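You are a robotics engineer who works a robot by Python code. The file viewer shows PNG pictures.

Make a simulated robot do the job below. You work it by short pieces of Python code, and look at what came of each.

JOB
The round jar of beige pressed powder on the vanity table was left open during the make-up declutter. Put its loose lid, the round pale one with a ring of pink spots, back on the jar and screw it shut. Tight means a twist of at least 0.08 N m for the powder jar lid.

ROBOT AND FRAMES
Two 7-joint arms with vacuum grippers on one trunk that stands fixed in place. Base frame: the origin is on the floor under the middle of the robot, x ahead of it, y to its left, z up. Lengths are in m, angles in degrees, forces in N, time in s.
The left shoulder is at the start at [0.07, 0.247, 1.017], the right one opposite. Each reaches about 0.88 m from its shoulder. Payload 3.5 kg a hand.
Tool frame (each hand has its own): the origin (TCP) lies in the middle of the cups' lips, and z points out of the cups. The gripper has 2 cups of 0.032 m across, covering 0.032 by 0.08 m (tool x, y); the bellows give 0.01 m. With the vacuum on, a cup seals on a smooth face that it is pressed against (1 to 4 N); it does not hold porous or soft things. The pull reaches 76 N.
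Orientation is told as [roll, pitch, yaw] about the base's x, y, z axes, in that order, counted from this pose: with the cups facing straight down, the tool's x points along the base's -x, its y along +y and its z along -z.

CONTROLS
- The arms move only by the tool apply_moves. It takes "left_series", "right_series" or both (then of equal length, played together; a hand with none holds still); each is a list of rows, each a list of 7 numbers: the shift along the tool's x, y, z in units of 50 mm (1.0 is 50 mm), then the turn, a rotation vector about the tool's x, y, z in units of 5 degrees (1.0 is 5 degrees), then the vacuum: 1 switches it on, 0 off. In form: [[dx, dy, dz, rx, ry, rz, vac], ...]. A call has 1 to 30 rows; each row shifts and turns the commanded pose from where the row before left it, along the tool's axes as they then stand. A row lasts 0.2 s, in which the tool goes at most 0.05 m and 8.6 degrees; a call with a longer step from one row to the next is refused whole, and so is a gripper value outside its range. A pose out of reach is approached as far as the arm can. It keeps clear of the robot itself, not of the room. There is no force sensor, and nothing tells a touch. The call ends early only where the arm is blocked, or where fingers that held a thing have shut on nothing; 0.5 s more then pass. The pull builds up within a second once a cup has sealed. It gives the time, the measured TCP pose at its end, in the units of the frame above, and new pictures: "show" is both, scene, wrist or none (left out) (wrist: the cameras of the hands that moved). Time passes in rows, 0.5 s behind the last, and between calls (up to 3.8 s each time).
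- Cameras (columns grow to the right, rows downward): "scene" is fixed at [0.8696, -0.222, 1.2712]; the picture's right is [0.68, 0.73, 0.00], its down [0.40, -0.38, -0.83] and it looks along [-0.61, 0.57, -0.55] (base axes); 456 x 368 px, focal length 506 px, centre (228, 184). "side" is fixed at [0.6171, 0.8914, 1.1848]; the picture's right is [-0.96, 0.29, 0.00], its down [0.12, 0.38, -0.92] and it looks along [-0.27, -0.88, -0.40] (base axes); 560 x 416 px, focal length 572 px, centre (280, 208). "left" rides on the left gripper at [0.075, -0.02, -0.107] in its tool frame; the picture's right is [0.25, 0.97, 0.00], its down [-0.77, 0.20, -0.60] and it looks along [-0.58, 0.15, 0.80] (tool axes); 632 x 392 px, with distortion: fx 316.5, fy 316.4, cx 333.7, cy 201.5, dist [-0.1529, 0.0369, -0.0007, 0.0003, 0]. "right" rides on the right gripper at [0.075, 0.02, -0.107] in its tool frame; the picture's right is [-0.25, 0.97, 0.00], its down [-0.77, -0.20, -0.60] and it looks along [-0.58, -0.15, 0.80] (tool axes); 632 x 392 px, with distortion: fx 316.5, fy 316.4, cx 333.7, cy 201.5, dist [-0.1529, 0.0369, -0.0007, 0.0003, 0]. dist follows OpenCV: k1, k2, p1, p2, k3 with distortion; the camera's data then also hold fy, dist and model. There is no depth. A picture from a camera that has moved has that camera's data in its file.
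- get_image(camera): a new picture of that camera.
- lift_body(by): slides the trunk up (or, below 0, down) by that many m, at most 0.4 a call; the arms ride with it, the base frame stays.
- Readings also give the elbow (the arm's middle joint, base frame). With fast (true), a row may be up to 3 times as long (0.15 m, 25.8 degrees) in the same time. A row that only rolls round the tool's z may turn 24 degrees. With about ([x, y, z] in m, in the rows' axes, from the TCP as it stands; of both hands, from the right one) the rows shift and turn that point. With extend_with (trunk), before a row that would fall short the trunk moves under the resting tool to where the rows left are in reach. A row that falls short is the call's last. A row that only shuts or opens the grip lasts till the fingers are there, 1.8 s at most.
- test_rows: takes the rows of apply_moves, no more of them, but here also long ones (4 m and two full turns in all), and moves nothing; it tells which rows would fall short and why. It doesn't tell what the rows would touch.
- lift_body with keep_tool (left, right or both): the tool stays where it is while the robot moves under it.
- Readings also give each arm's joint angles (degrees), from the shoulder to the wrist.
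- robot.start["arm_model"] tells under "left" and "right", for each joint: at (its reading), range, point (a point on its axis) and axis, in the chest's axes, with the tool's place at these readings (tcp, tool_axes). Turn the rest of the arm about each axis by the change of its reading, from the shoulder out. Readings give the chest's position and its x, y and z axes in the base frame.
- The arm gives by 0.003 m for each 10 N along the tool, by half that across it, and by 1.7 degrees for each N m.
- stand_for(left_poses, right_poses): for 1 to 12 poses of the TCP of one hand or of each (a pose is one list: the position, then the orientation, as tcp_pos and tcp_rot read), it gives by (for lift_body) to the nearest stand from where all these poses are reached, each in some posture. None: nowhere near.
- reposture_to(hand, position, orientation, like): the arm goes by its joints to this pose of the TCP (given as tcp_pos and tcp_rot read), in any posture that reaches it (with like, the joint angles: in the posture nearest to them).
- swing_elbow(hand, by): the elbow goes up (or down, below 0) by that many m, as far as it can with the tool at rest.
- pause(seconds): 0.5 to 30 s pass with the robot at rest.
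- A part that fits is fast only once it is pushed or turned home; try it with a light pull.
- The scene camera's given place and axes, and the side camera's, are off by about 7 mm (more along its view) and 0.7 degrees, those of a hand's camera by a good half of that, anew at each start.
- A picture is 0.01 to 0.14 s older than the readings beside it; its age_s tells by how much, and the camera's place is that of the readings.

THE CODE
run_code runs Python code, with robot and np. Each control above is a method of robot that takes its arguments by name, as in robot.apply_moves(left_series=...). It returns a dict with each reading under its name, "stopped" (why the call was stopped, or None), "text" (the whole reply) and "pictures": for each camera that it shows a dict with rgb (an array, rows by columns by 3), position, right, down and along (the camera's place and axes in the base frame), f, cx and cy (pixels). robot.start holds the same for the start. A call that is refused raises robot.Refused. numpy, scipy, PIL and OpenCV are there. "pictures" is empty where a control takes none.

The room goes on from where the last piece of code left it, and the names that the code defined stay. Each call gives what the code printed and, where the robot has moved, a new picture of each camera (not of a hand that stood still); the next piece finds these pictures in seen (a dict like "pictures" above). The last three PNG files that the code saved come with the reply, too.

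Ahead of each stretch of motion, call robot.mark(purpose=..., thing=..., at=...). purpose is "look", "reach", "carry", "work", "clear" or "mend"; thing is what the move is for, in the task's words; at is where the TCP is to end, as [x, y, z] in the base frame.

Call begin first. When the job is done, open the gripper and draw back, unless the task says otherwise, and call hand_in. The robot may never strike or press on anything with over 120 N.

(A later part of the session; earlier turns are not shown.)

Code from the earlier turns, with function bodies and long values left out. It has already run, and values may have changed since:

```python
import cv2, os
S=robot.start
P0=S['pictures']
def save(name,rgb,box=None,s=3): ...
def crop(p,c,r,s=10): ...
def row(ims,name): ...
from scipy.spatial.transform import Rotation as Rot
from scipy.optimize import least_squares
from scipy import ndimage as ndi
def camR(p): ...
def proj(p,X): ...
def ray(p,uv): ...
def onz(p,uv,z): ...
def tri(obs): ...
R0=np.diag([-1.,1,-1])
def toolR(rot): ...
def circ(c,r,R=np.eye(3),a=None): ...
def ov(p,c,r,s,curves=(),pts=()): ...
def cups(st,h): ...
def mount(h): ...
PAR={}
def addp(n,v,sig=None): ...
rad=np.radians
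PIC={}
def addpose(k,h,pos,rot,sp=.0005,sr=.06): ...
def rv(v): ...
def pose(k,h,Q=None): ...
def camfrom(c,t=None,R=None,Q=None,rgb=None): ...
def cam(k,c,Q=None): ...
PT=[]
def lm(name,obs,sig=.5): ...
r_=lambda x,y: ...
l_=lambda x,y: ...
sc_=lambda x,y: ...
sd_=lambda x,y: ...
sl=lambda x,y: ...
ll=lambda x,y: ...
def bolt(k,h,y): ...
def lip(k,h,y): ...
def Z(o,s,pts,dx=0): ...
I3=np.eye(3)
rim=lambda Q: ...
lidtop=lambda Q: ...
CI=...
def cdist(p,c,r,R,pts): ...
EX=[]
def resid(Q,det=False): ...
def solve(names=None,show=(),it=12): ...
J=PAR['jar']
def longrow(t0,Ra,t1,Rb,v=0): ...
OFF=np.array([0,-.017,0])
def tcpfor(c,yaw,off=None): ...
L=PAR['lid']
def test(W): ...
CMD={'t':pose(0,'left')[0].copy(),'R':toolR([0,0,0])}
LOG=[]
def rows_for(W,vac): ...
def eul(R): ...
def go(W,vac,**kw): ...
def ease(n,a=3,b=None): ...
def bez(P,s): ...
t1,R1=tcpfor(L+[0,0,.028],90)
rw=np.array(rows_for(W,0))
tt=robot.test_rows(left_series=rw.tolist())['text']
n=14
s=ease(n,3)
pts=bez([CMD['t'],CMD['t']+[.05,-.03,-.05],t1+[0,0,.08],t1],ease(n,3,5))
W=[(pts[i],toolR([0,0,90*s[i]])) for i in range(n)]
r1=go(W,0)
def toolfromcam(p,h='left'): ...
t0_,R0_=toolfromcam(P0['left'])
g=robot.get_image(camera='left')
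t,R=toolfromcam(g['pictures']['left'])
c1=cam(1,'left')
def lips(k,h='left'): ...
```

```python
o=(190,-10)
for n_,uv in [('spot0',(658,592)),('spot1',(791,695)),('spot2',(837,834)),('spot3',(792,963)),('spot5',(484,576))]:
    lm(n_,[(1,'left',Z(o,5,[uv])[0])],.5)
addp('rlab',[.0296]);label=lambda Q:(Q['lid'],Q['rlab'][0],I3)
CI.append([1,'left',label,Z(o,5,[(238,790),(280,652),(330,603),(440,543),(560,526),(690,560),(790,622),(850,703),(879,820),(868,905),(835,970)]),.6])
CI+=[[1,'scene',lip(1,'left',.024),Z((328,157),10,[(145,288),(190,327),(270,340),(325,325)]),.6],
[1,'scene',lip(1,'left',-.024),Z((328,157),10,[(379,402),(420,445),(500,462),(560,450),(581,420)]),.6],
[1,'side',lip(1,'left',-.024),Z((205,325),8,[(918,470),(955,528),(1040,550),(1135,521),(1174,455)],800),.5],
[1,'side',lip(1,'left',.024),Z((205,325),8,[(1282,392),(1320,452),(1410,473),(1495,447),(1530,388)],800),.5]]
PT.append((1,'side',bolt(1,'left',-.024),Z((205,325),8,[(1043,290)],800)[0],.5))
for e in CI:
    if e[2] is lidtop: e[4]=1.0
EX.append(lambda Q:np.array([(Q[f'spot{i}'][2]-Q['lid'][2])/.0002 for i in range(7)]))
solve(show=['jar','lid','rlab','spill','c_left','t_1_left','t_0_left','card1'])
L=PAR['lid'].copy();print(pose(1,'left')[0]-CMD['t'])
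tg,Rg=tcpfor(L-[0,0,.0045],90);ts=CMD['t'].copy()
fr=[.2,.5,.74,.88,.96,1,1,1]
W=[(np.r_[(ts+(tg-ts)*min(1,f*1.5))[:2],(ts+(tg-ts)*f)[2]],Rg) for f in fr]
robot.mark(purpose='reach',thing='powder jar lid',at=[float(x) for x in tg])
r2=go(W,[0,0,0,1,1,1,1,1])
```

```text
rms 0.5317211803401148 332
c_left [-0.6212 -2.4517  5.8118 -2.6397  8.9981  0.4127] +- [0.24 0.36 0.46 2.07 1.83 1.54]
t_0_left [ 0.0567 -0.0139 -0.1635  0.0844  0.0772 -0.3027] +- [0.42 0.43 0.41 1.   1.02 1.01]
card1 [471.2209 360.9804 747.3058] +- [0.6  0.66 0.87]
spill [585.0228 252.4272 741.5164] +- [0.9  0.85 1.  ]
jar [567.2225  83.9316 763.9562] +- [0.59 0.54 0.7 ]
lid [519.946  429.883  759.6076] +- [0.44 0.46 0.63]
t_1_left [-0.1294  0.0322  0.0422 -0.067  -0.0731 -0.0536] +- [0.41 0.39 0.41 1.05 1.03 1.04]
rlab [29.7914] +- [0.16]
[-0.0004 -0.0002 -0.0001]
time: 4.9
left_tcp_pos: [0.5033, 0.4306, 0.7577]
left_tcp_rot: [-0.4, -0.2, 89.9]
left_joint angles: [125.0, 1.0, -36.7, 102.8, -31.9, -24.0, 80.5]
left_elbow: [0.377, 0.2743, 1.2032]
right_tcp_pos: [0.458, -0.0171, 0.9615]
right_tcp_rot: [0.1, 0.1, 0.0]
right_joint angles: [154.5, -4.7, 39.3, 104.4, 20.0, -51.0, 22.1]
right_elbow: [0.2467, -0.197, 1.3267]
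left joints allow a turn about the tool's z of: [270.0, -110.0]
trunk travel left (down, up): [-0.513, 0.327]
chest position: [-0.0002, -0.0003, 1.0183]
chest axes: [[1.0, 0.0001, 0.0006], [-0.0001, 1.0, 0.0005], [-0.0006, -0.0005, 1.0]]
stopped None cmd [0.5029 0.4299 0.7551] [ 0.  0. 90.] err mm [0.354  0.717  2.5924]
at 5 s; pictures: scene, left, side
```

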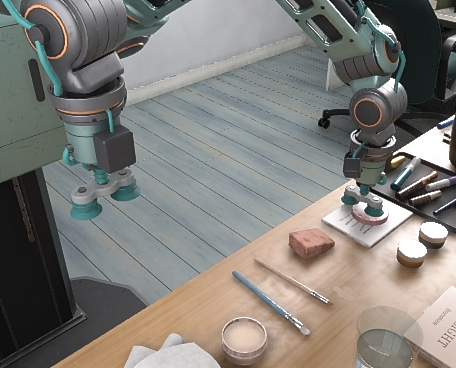

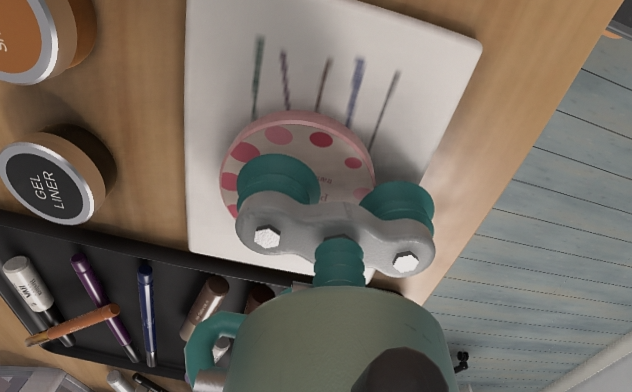

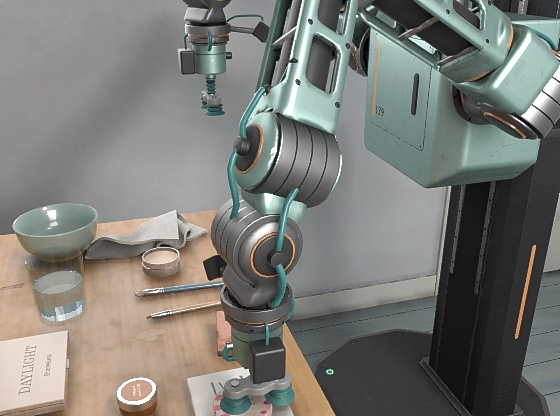

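```python
for c in seen: PIC[(2,c)]=seen[c]
t,R=toolfromcam(seen['left']);print(t,eul(R))
AM=S['arm_model']
def fk(q,h='left'):
    m=AM[h];Rm=np.eye(3);tm=np.zeros(3);P=[]
    for i in range(7):
        p=np.array(m['point'][i]);a=np.array(m['axis'][i]);P.append(Rm@p+tm)
        Ri=rv(a*rad(q[i]-m['at'][i]));tm=Rm@(p-Ri@p)+tm;Rm=Rm@Ri
    ch=np.array([0,0,1.0177])
    return Rm@np.array(m['tcp'])+tm+ch,Rm@np.array(m['tool_axes']).T,np.array(P)+ch
print(fk(r2['left_joint angles'])[0])
for yaw in(150,180):
  tg,Rg=tcpfor(J+[0,0,.005],yaw)
  for q3 in(-60,-40,-20,0,20,40):
    f=lambda q:np.r_[(fk(q)[0]-tg)*10,Rot.from_matrix(fk(q)[1]@Rg.T).as_rotvec(),(q[2]-q3)*.1]
    q=least_squares(f,[120,0,q3,90,q3,-25,yaw+20]).x;print(yaw,np.round(q),fk(q)[2][3])
save('a.png',seen['left']['rgb'],(190,80,460,300),5)
```

```text
[0.5026 0.4307 0.7568] [-0.4172 -0.1939 89.8902]
[0.5034 0.4298 0.7563]
150 [109. -50. -60.  83. -76. -14. 208.] [ 0.3136 -0.0076  1.0854]
150 [119. -45. -40.  86. -63. -22. 202.] [0.3162 0.0103 1.1279]
150 [127. -36. -20.  89. -44. -29. 193.] [0.3233 0.0446 1.1714]
150 [130. -24.  -0.  92. -19. -34. 180.] [0.3383 0.1003 1.2053]
150 [128. -11.  20.  92.  11. -35. 164.] [0.3629 0.1703 1.21  ]
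150 [120.   1.  40.  90.  41. -30. 149.] [0.3906 0.2324 1.1777]
180 [108. -48. -60.  80. -76. -15. 240.] [ 0.3194 -0.0022  1.0847]
180 [118. -43. -40.  83. -63. -23. 233.] [0.3218 0.0155 1.1263]
180 [126. -35. -20.  87. -44. -31. 223.] [0.3284 0.049  1.1685]
180 [129. -24.   0.  90. -18. -36. 210.] [0.3426 0.1026 1.201 ]
180 [127. -11.  20.  90.  12. -36. 193.] [0.366  0.1694 1.2049]
180 [120.   0.  40.  87.  41. -32. 178.] [0.3926 0.2285 1.1732]
at 5 s; pictures: a.png
```

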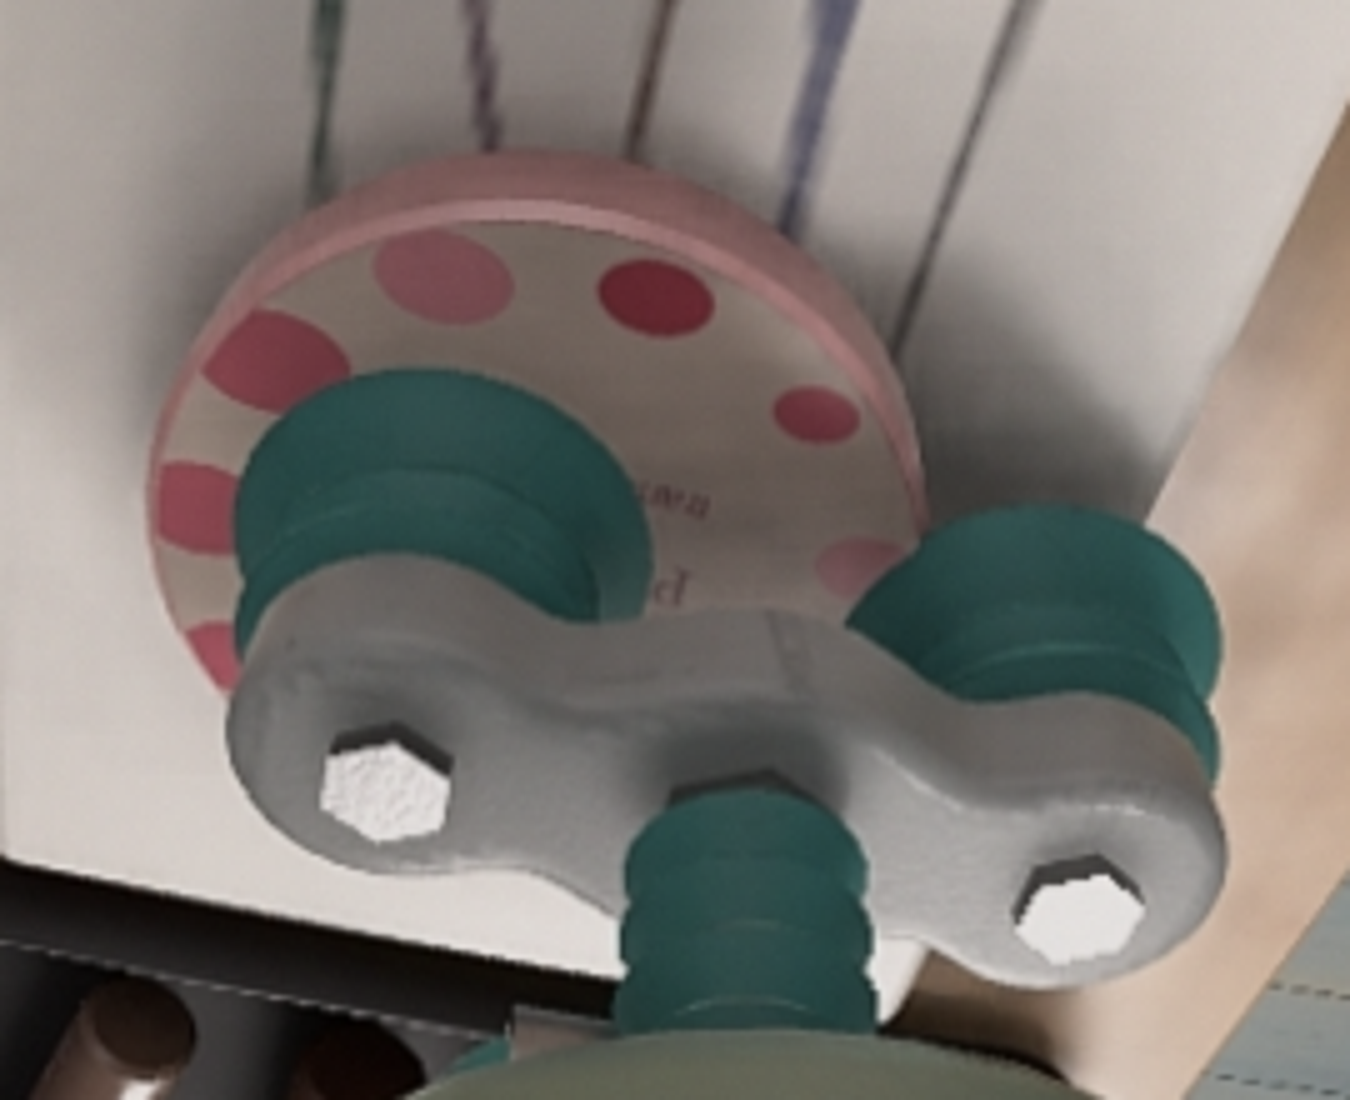

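```python
def spotc(rgb,uv,r=16):
    x,y=int(uv[0]),int(uv[1]);a=rgb[y-r:y+r,x-r:x+r].astype(float)
    m=ndi.gaussian_filter((a[...,0]-a[...,1])/(a[...,0]+a[...,1]),.6)
    lo=np.percentile(m,20);hi=m[r-2:r+3,r-2:r+3].mean()
    lab,_=ndi.label(m>(lo+hi)/2);k=lab[r,r]
    if k==0 or hi-lo<.08:return None
    yy,xx=np.nonzero(lab==k);return np.array([xx.mean()+x-r+.5,yy.mean()+y-r+.5])
s_before=spotc(seen['left']['rgb'],(321,139));print(s_before)
J=PAR['jar'].copy();Y0=175
th,Rh=tcpfor(J+[0,0,.028],Y0)
robot.mark(purpose='carry',thing='powder jar lid',at=[float(x) for x in tcpfor(J+[0,0,.005],Y0)[0]])
ts=CMD['t'].copy()
r3=go([(ts+[0,0,d],CMD['R']) for d in(.004,.013,.025,.032)],1,show='wrist')
PIC[(3,'left')]=r3['pictures']['left']
s_after=spotc(r3['pictures']['left']['rgb'],(321,139));print(s_after)
assert s_after is not None and np.linalg.norm(s_after-s_before)<6
n=15;s=ease(n,3,4)
pts=bez([CMD['t'],CMD['t']+[0,-.05,.04],th+[0,.05,.04],th],ease(n,3,5))
W=[(pts[i],toolR([0,0,90+(Y0-90)*s[i]])) for i in range(n)]
rw=np.array(rows_for(W,1));print(np.linalg.norm(rw[:,:3],axis=1)*50,rw[:,5]*5)
tt=robot.test_rows(left_series=rw.tolist())['text'];print(tt)
assert 'every row' in tt
r4=go(W,1)
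```

```text
[321.0939 139.5651]
time: 6.2
left_tcp_pos: [0.5034, 0.4292, 0.7874]
left_tcp_rot: [0.1, -0.1, 90.0]
left_joint angles: [128.8, 0.2, -37.7, 103.6, -32.4, -27.7, 80.3]
left_elbow: [0.3663, 0.2666, 1.2251]
right_tcp_pos: [0.4585, -0.0167, 0.9614]
right_tcp_rot: [0.1, 0.1, 0.0]
right_joint angles: [154.5, -4.7, 39.3, 104.4, 20.0, -51.0, 22.1]
right_elbow: [0.2467, -0.197, 1.3267]
left joints allow a turn about the tool's z of: [270.0, -110.0]
trunk travel left (down, up): [-0.513, 0.327]
chest position: [0.0002, 0.0002, 1.0178]
chest axes: [[1.0, 0.0, 0.0], [0.0, 1.0, 0.0], [0.0, 0.0, 1.0]]
stopped None cmd [0.5029 0.4299 0.7871] [ 0.  0. 90.] err mm [ 0.454  -0.683   0.2924]
[321.15   139.6385]
[ 7.7183 18.7373 29.7839 33.1082 33.1124 33.1137 33.1141 33.114  33.1136 33.1122 31.1223 24.4962 17.8688 11.246   4.6337] [-1.6667 -4.0476 -6.4286 -7.1429 -7.1429 -7.1429 -7.1429 -7.1429 -7.1429 -7.1429 -7.1429 -6.6071 -4.8214 -3.0357 -1.25  ]
every row is in reach
time: 9.6
left_tcp_pos: [0.5648, 0.0675, 0.7925]
left_tcp_rot: [-0.1, -0.2, 175.0]
left_joint angles: [122.3, 0.7, 40.8, 88.1, 42.2, -34.0, 172.5]
left_elbow: [0.3846, 0.2324, 1.1869]
right_tcp_pos: [0.4587, -0.0168, 0.9615]
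right_tcp_rot: [0.1, 0.1, 0.0]
right_joint angles: [154.6, -4.7, 39.4, 104.3, 20.0, -51.1, 22.0]
right_elbow: [0.2426, -0.1954, 1.327]
left joints allow a turn about the tool's z of: [180.0, -20.0]
trunk travel left (down, up): [-0.513, 0.327]
chest position: [-0.0001, -0.0001, 1.0179]
chest axes: [[1.0, 0.0, -0.0001], [0.0, 1.0, 0.0001], [0.0001, -0.0001, 1.0]]
stopped None cmd [0.5657 0.067  0.792 ] [  0.   0. 175.] err mm [-0.9408  0.5037  0.5438]
at 10 s; pictures: scene, left, side
```

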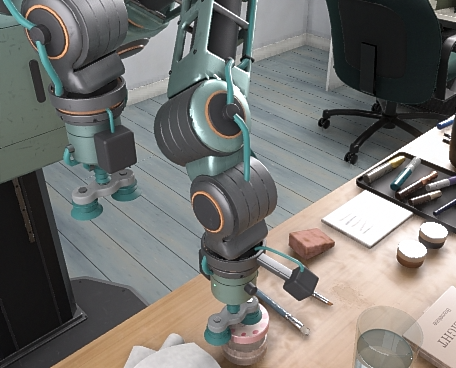

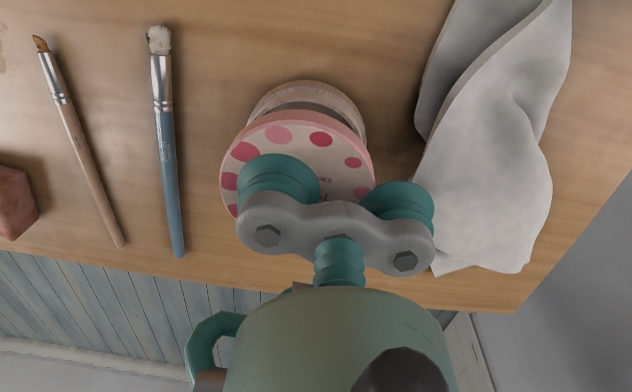

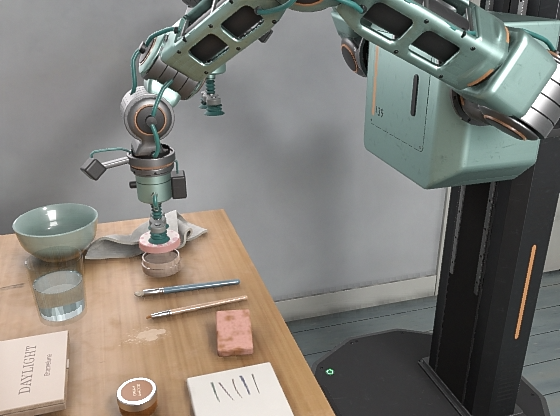

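```python
def avgpic(c,n=4):
    ps=[robot.get_image(camera=c)['pictures'][c] for _ in range(n)]
    p=dict(ps[-1]);p['rgb']=np.mean([q['rgb'] for q in ps],0).round().astype(np.uint8);return p
for c in('left','right','scene','side'): PIC[(4,c)]=avgpic(c)
t,R=toolfromcam(PIC[(4,'left')]);print(t,eul(R))
addpose(4,'left',(t+np.array(r4['left_tcp_pos'])+CMD['t'])/3,eul(R))
t,R=toolfromcam(PIC[(4,'right')],'right');print(t,eul(R))
addpose(4,'right',pose(0,'right')[0],eul(pose(0,'right')[1]),.0003,.04)
c4=cam(4,'left');t4,R4=pose(4,'left')
Lc=t4+R4@OFF
cv=[circ(Lc,.0298,R4),circ(J,.0275),circ(Lc+R4@[0,0,.012],.0312,R4),circ(J-[0,0,.009],.0305)]
ov(c4,(300,150),90,8,cv).save('a.png')
row([ov(cam(4,'scene'),(244,333),36,12,cv),ov(cam(4,'side'),(161,250),36,12,cv)],'b.png')
ov(cam(4,'right'),(445,150),50,10,cv).save('c.png')
```

```text
[0.5647 0.0679 0.7933] [ -0.19    -0.3035 174.9826]
[ 0.4592 -0.0175  0.9614] [ 0.0563  0.0381 -0.0376]
at 10 s; pictures: a.png, b.png, c.png
```

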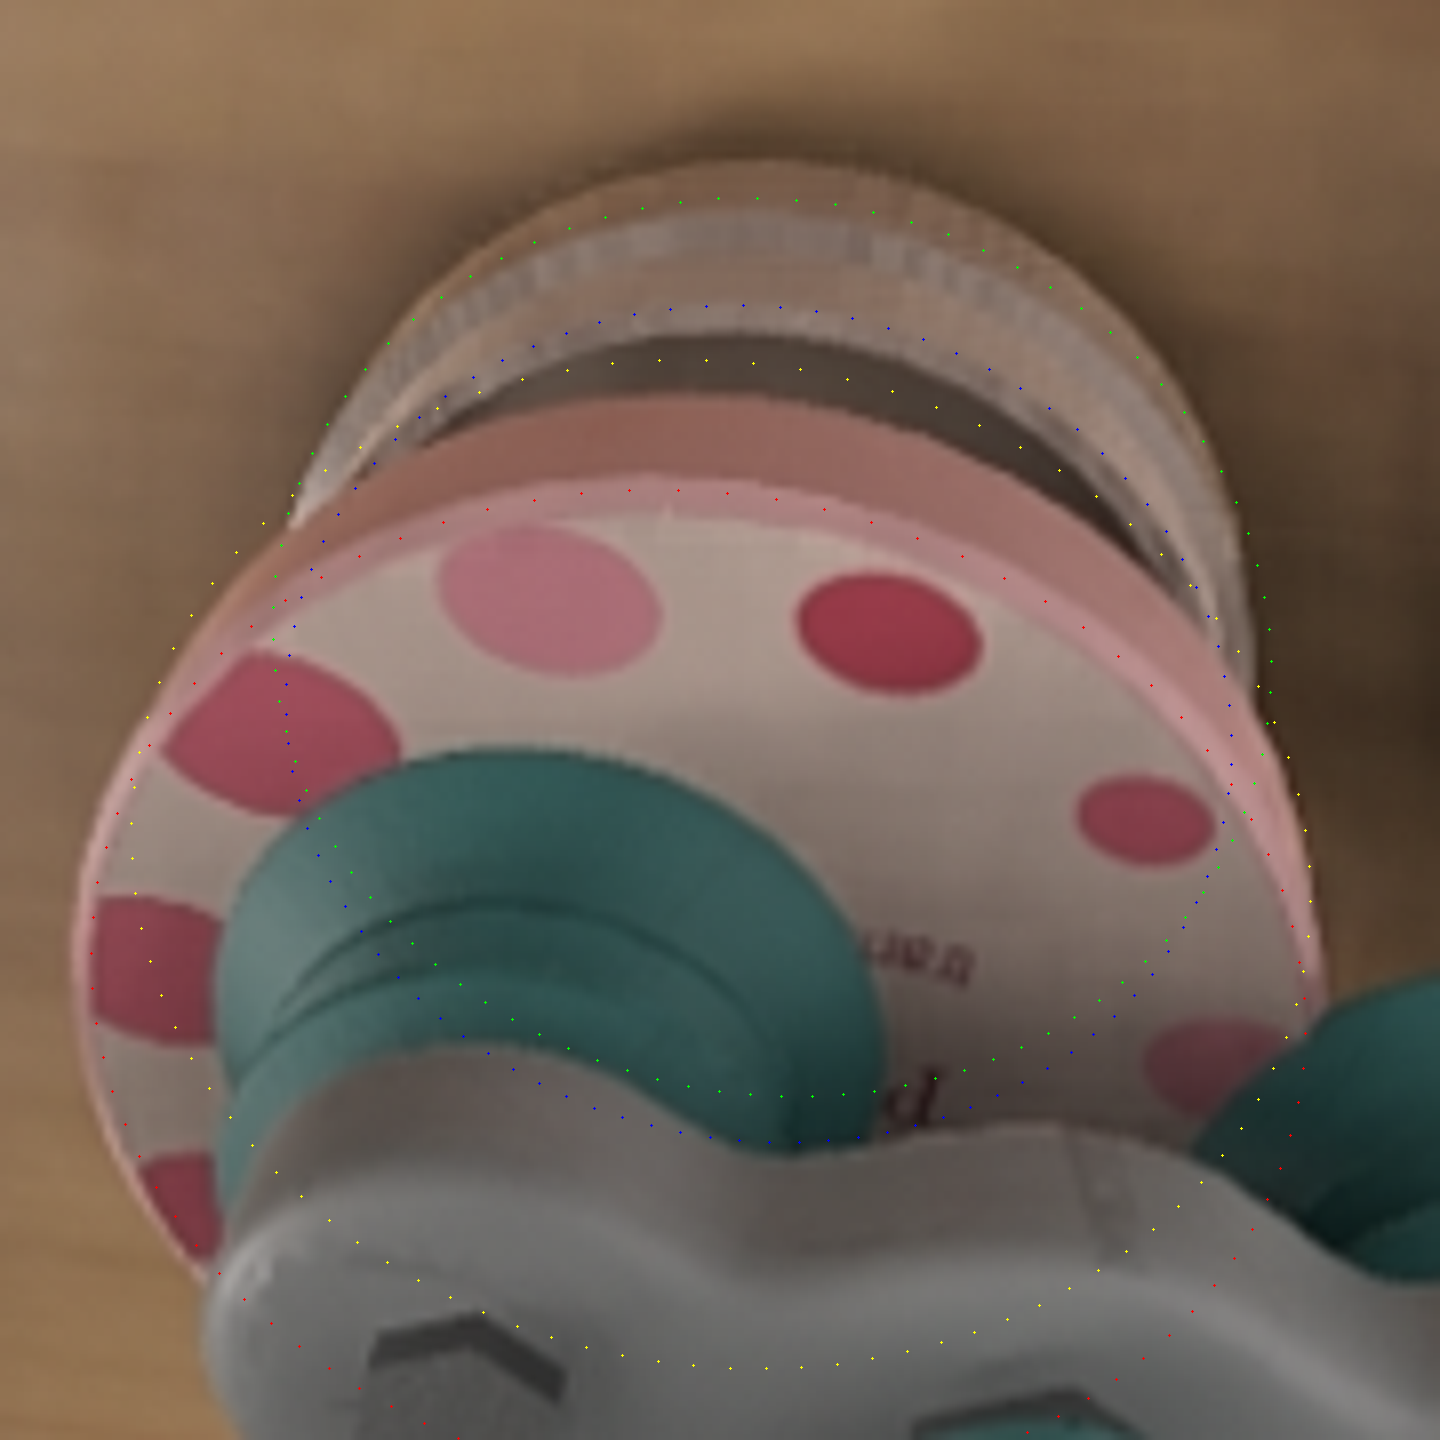

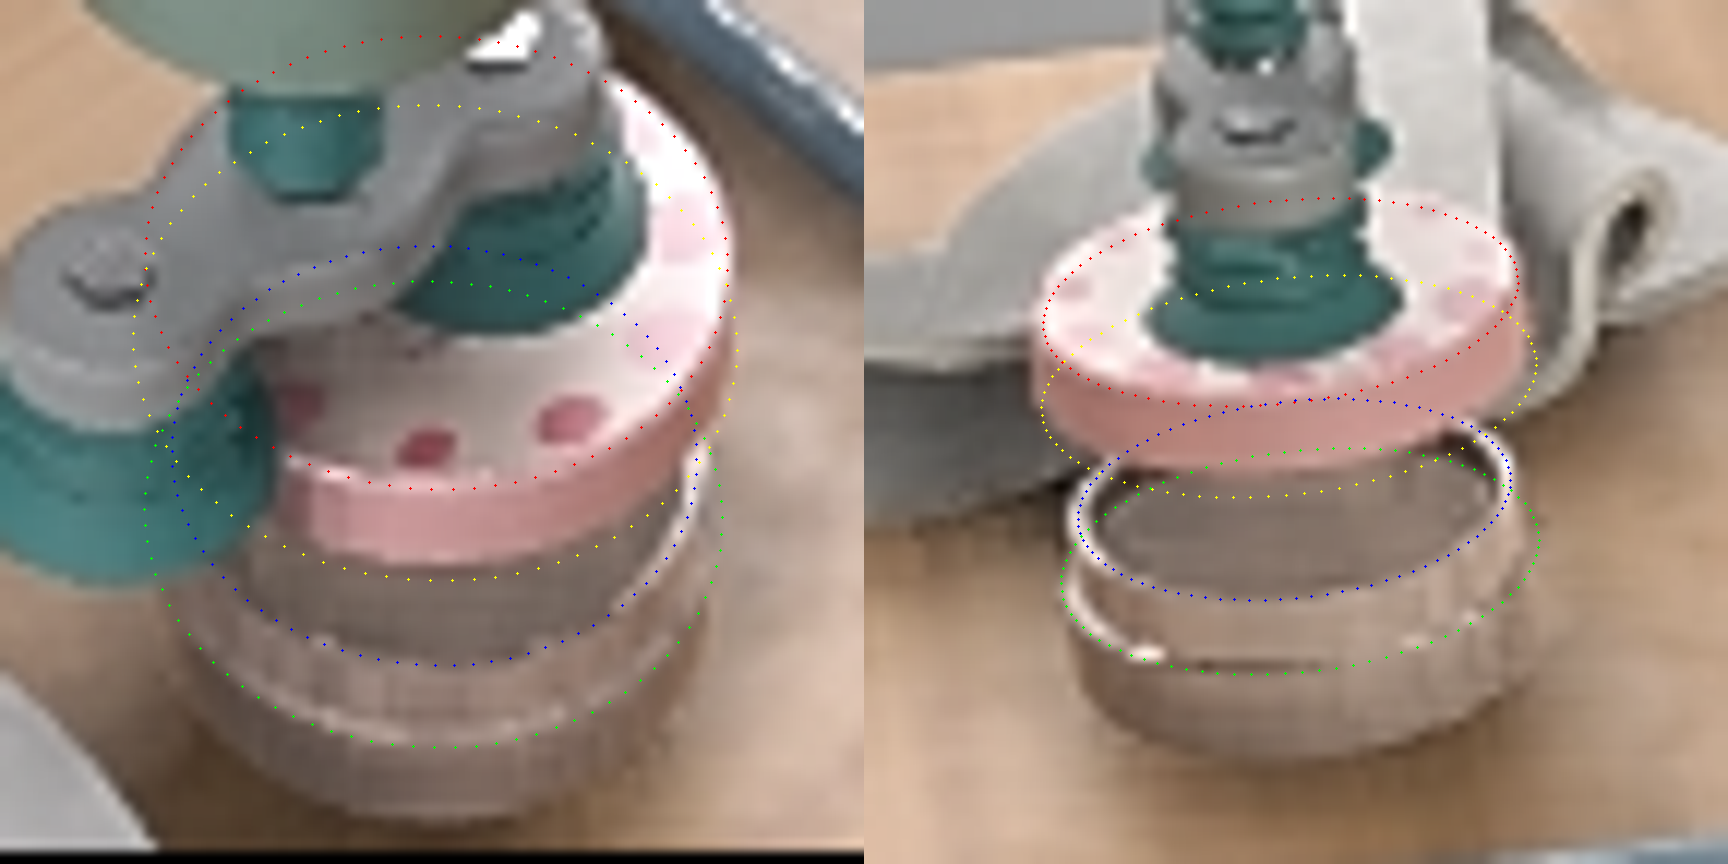

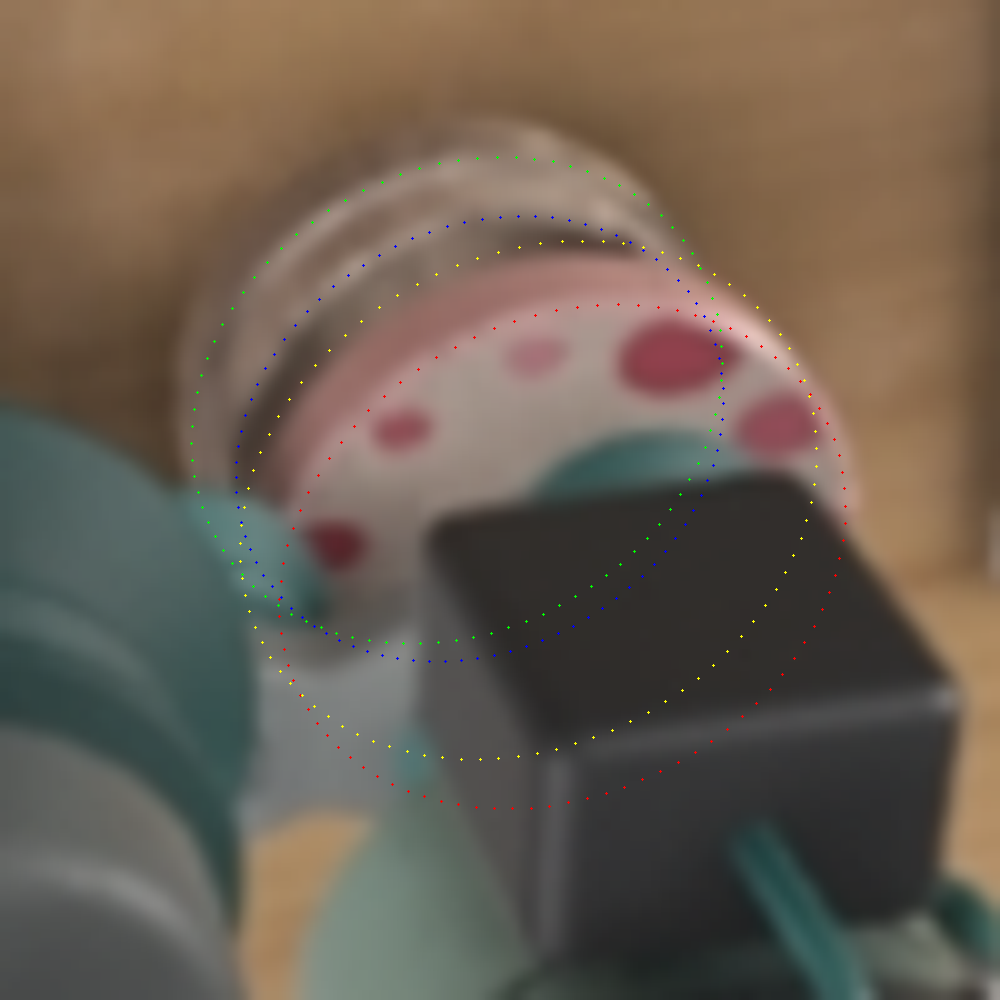

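```python
Rpick=toolR([0,0,90])
addp('held',[0,-.017,-.001,0,0,0],[.002,.002,.002,rad(.4),rad(.4),rad(.4)])
addp('rlo',[.031]);addp('hl',[.0105]);addp('rin',[.0265]);addp('rsh',[.030]);addp('hn',[.009]);addp('rb',[.0295],.002)
def heldpose(k,Q):
    t,R=pose(k,'left',Q);h=Q['held'];return t+R@h[:3],R@rv(h[3:])
def hc(k,rn,zn=None):
    def f(Q):
        c,R=heldpose(k,Q);return c+R[:,2]*(Q[zn][0] if zn else 0),Q[rn][0],R
    return f
def hs(k,n):
    def f(Q):
        c,R=heldpose(k,Q);return c+R@Rpick.T@(Q[n]-Q['lid'])
    return f
def snap(p,pts,w=1.3):
    pts=np.array(pts);(cx,cy),(a,b),ang=cv2.fitEllipse(pts.astype(np.float32)) if len(pts)>=5 else ((0,0),(0,0),0)
    return pts
def snapc(p,c,r,R,pts,w=1.2):
    U=proj(p,circ(c,r,R,np.arange(0,360,.5)));img=p['rgb'].astype(float);out=[]
    for q in pts:
        i=np.argmin(np.linalg.norm(U-q,axis=1));T=U[(i+1)%len(U)]-U[i-1];T/=np.linalg.norm(T);N=np.array([-T[1],T[0]])
        s=np.arange(-w-.5,w+.51,.1);G=q+s[:,None,None]*N+np.linspace(-2,2,9)[None,:,None]*T-.5
        pr=np.stack([ndi.map_coordinates(img[...,k],[G[...,1],G[...,0]],order=1).mean(1) for k in range(3)],1)
        g=np.linalg.norm(pr[10:]-pr[:-10],axis=1);j=np.argmax(g)
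        out.append(q+N*s[5+j] if 0<j<len(g)-1 else q)
    return np.array(out)
jin=lambda Q:(Q['jar'],Q['rin'][0],I3);jsh=lambda Q:(Q['jar']-[0,0,Q['hn'][0]],Q['rsh'][0],I3)
jb=lambda Q:(np.r_[Q['jar'][:2],Q['spill'][2]+.0005],Q['rb'][0],I3)
ol,os_,od,or_=(210,60),(208,297),(125,214),(395,100)
new=[[4,'left',hc(4,'rlab'),Z(ol,8,[(92,990),(98,898),(160,750),(248,652),(380,565),(670,512),(820,533),(980,594),(1120,693),(1250,860),(1295,990),(150,1185),(203,1262)]),.4],
[4,'left',hc(4,'rlo'),Z(ol,8,[(71,950),(110,790),(230,628),(400,520),(640,474),(850,500),(1050,590),(1200,720),(1325,1000),(110,1140)]),.5],
[4,'left',hc(4,'rlo','hl'),Z(ol,8,[(330,500),(420,447),(560,405),(700,393),(850,412),(1000,470),(1130,560),(1230,675)]),.4],
[4,'left',jin,Z(ol,8,[(470,406),(550,365),(640,340),(730,333),(820,340),(900,360),(1040,440),(1100,503)]),.4],
[4,'left',jsh,Z(ol,8,[(400,350),(540,250),(740,208),(930,243),(1100,350),(1210,500),(310,480),(1253,640)]),.5],
[4,'left',jb,Z(ol,8,[(500,240),(600,187),(760,158),(930,188),(1080,275),(1150,350)]),.5],
[4,'scene',hc(4,'rlo','hl'),Z(os_,12,[(320,547),(430,565),(560,540),(660,480)]),.4],
[4,'scene',hc(4,'rlo'),Z(os_,12,[(640,92),(705,165),(734,260)]),.6],
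[4,'scene',jb,Z(os_,12,[(250,757),(340,806),(430,820),(520,806),(600,765)]),.5],
[4,'side',hc(4,'rlo','hl'),Z(od,12,[(1033,385),(1050,425),(1130,463),(1250,470),(1380,452),(1490,405)],864),.4],
[4,'side',hc(4,'rlo'),Z(od,12,[(1030,325),(1060,262),(1140,215),(1420,197),(1500,235),(1522,275)],864),.6],
[4,'side',jb,Z(od,12,[(1100,705),(1180,750),(1290,760),(1400,740),(1490,695)],864),.5],
[4,'right',hc(4,'rlo','hl'),Z(or_,10,[(290,410),(400,300),(480,265),(560,253),(640,258)]),.4],
[4,'right',hc(4,'rlo'),Z(or_,10,[(800,358),(845,430),(860,495)]),.4],
[4,'right',jb,Z(or_,10,[(180,350),(500,117),(600,145)]),.6]]
for e in new:
    e[3]=snapc(cam(4,e[1]),*e[2](PAR),e[3],.8);CI.append(e)
for c,n_,uv in[('left','spot0',Z(ol,8,[(889,634)])),('left','spot1',Z(ol,8,[(1145,821)])),('left','spot5',Z(ol,8,[(549,601)])),('scene','spot0',Z(os_,12,[(571,420)])),('scene','spot1',Z(os_,12,[(427,448)])),('right','spot4',Z(or_,10,[(401,430)]))]:
    PT.append((4,c,hs(4,n_),uv[0],.4))
lm('bj',[(4,'left',(163.5,111))],1.5);lm('tj',[(4,'left',(62.5,105))],1.5);lm('be',[(4,'left',(180,258))],1);lm('te',[(4,'left',(123,248))],1);lm('tcorner',[(4,'left',(514,313))],1)
PT[:]=[(k,c,n_,uv,max(s,.9) if n_ in('bj','tj') else s) for k,c,n_,uv,s in PT]
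solve(show=['jar','held','rlab','rlo','hl','rin','rrim','rsh','hn','rb','spill','c_left','t_4_left','cloth'])
hp,hR=heldpose(4,PAR);J=PAR['jar'].copy();print('lid-jar',(hp-J)*1000,eul(hR),'true-cmd',(pose(4,'left')[0]-CMD['t'])*1000)
for l,o in resid(PAR,True):
    if np.abs(o).max()>1.8:print(l,o)
cv=[circ(*f(PAR)) for f in(hc(4,'rlab'),jin,hc(4,'rlo','hl'),jsh,jb)]
ov(cam(4,'left'),(300,150),90,6,cv).save('a.png')
row([ov(cam(4,'scene'),(244,333),36,12,cv),ov(cam(4,'side'),(161,250),36,12,cv)],'b.png')
```

```text
rms 0.5609021484564789 466
c_left [-0.6679 -2.1472  5.8005 -5.0946  8.4793 -0.3359] +- [0.21 0.34 0.44 1.75 1.54 1.38]
spill [584.3101 252.4994 741.5384] +- [0.82 0.75 0.69]
cloth [532.1771  30.7768 761.188 ] +- [0.86 0.8  1.32]
jar [566.5544  84.033  763.4997] +- [0.4  0.34 0.62]
rrim [27.4881] +- [0.12]
rlab [29.7003] +- [0.1]
t_4_left [ 0.3143 -0.2736  0.3594 -0.0221 -0.2665 -0.2306] +- [0.39 0.34 0.39 1.01 1.04 1.01]
held [ -0.7268 -16.8112  -0.5105  -5.2082  -0.1164   1.073 ] +- [0.23 0.1  0.52 5.31 4.98 4.77]
rlo [31.1075] +- [0.12]
hl [10.3576] +- [0.26]
rin [26.7373] +- [0.2]
rsh [30.2174] +- [0.18]
hn [9.7769] +- [0.78]
rb [29.8711] +- [0.25]
lid-jar [-0.4052 -0.02   30.026 ] [  0.1086  -0.2949 174.9079] true-cmd [-0.3445  0.2086  0.9996]
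(0, 'left', 'bj', 0.9) [-1.0754 -1.8417]
(4, 'left', 'circ', 0.4) [ 1.6919  1.5164  0.691  -1.2208  0.6297 -0.0333 -0.1617 -0.962  -1.7602 -2.4659 -0.3296 -0.4376  0.524 ]
(4, 'left', 'circ', 0.5) [-1.4743 -0.989  -0.7087  0.6627  2.2693  0.9831  0.7193  0.7353 -0.3227 -1.3893]
at 10 s; pictures: a.png, b.png
```

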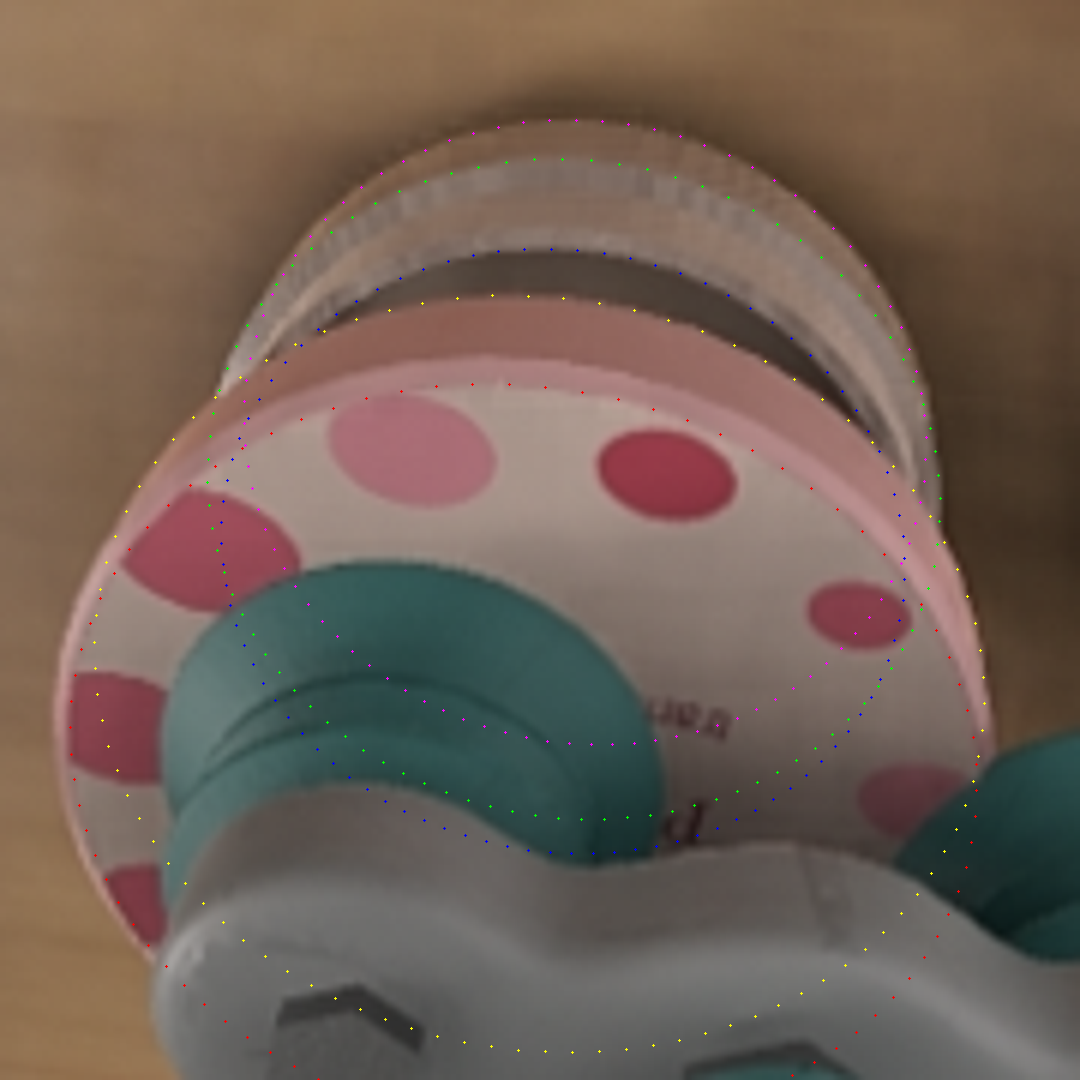

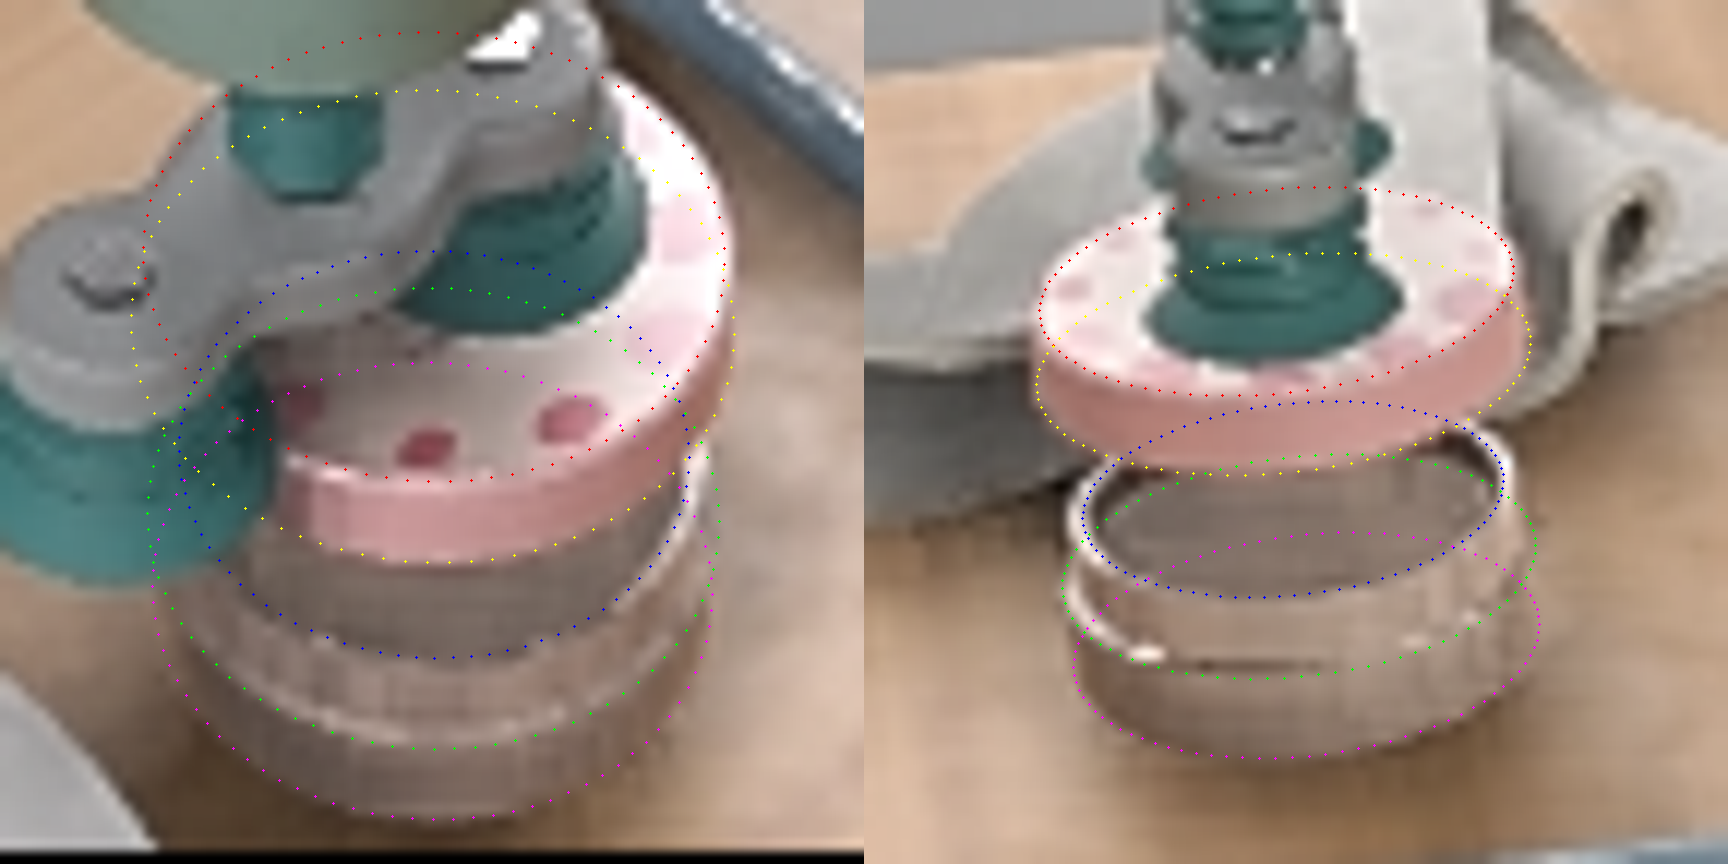

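```python
sideE=Z((0,190),5,[(893,246),(830,245),(760,247),(700,262),(650,270),(590,260)])
le=np.array([(435,278),(420,230),(412,182),(420,160),(432,128),(450,92),(480,55)],float)
le=np.c_[np.interp(np.linspace(0,6,200),range(7),le[:,0]),np.interp(np.linspace(0,6,200),range(7),le[:,1])]
cs,c4=cam(0,'side'),cam(4,'left')
for q in sideE:
    best=min((tri([(cs,q),(c4,u)]) for u in le),key=lambda a:np.abs(a[1]).sum());X=best[0];print(X,np.hypot(*(X-J)[:2]))
OFF=np.r_[PAR['held'][:2],0]
ts=CMD['t'].copy();tg=ts+[.0003,0,-.027]
fr=[.15,.4,.6,.73,.83,.92,1]
W=[(np.r_[tg[:2],(ts+(tg-ts)*f)[2]],CMD['R']) for f in fr]
robot.mark(purpose='carry',thing='powder jar lid',at=[float(x) for x in tg])
r5=go(W,1)
def snapall(k,r):
    for c in('left','right','scene','side'): PIC[(k,c)]=avgpic(c,6 if c=='left' else 3)
    t,R=toolfromcam(PIC[(k,'left')]);e=eul(R);e2=np.array(r['left_tcp_rot']);e2[2]=e[2]+(e2[2]-e[2]+180)%360-180
    print('from cam',(t-CMD['t'])*1000,e)
    addpose(k,'left',(t+np.array(r['left_tcp_pos']))/2,(e+e2)/2);addpose(k,'right',pose(4,'right')[0],eul(pose(4,'right')[1]))
def views(k):
    cv=[circ(*f(PAR)) for f in(hc(k,'rlab'),hc(k,'rlo','hl'),jsh,jb)]
    ov(cam(k,'left'),(300,150),90,7,cv).save('a.png')
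    row([ov(cam(k,'scene'),(244,333),36,8,cv),ov(cam(k,'side'),(161,255),36,8,cv),ov(cam(k,'right'),(442,142),36,8,cv)],'b.png')
    row([crop(PIC[(k,'scene')],(244,333),36,8),crop(PIC[(k,'side')],(161,255),36,8),crop(PIC[(k,'right')],(442,142),36,8)],'c.png')
    print('lid-jar',(heldpose(k,PAR)[0]-J)*1000,'spots',[spotc(PIC[(k,'left')]['rgb'],u) for u in[(321,139),(353,163)]])
snapall(5,r5);views(5)
print([spotc(PIC[(4,'left')]['rgb'],u) for u in[(321,139),(353,163)]])
```

```text
[0.5301 0.0134 0.7527] 0.07951195463151635
[0.5518 0.0247 0.7615] 0.061131305579790664
[0.5748 0.031  0.767 ] 0.05370096637219398
[0.5941 0.0291 0.7636] 0.061471126241635844
[0.61   0.0252 0.7611] 0.07309042231547386
[0.627  0.0215 0.7659] 0.08691866019843589
time: 11.3
left_tcp_pos: [0.5659, 0.0656, 0.7667]
left_tcp_rot: [-0.2, -0.2, 174.9]
left_joint angles: [116.4, 2.7, 45.8, 86.2, 48.8, -29.0, 168.7]
left_elbow: [0.4009, 0.2411, 1.1577]
right_tcp_pos: [0.4582, -0.0168, 0.9615]
right_tcp_rot: [0.1, 0.1, 0.0]
right_joint angles: [154.6, -4.7, 39.3, 104.4, 20.0, -51.1, 22.1]
right_elbow: [0.2426, -0.1954, 1.327]
left joints allow a turn about the tool's z of: [200.0, -10.0]
trunk travel left (down, up): [-0.513, 0.327]
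chest position: [-0.0005, -0.0001, 1.0184]
chest axes: [[1.0, 0.0, 0.0004], [0.0, 1.0, 0.0001], [-0.0004, -0.0001, 1.0]]
stopped None cmd [0.566 0.067 0.765] [  0.   0. 175.] err mm [-0.1408 -1.3963  1.7438]
from cam [-0.3283 -0.1295  1.2122] [ -0.1239  -0.1612 174.7781]
lid-jar [ 0.0419 -0.9929  3.4948] spots [array([320.9102, 139.2617]), array([353.1571, 162.7286])]
[array([320.9845, 139.1977]), array([353.2071, 162.6643])]
at 11 s; pictures: scene, left, side, a.png, b.png, c.png
```

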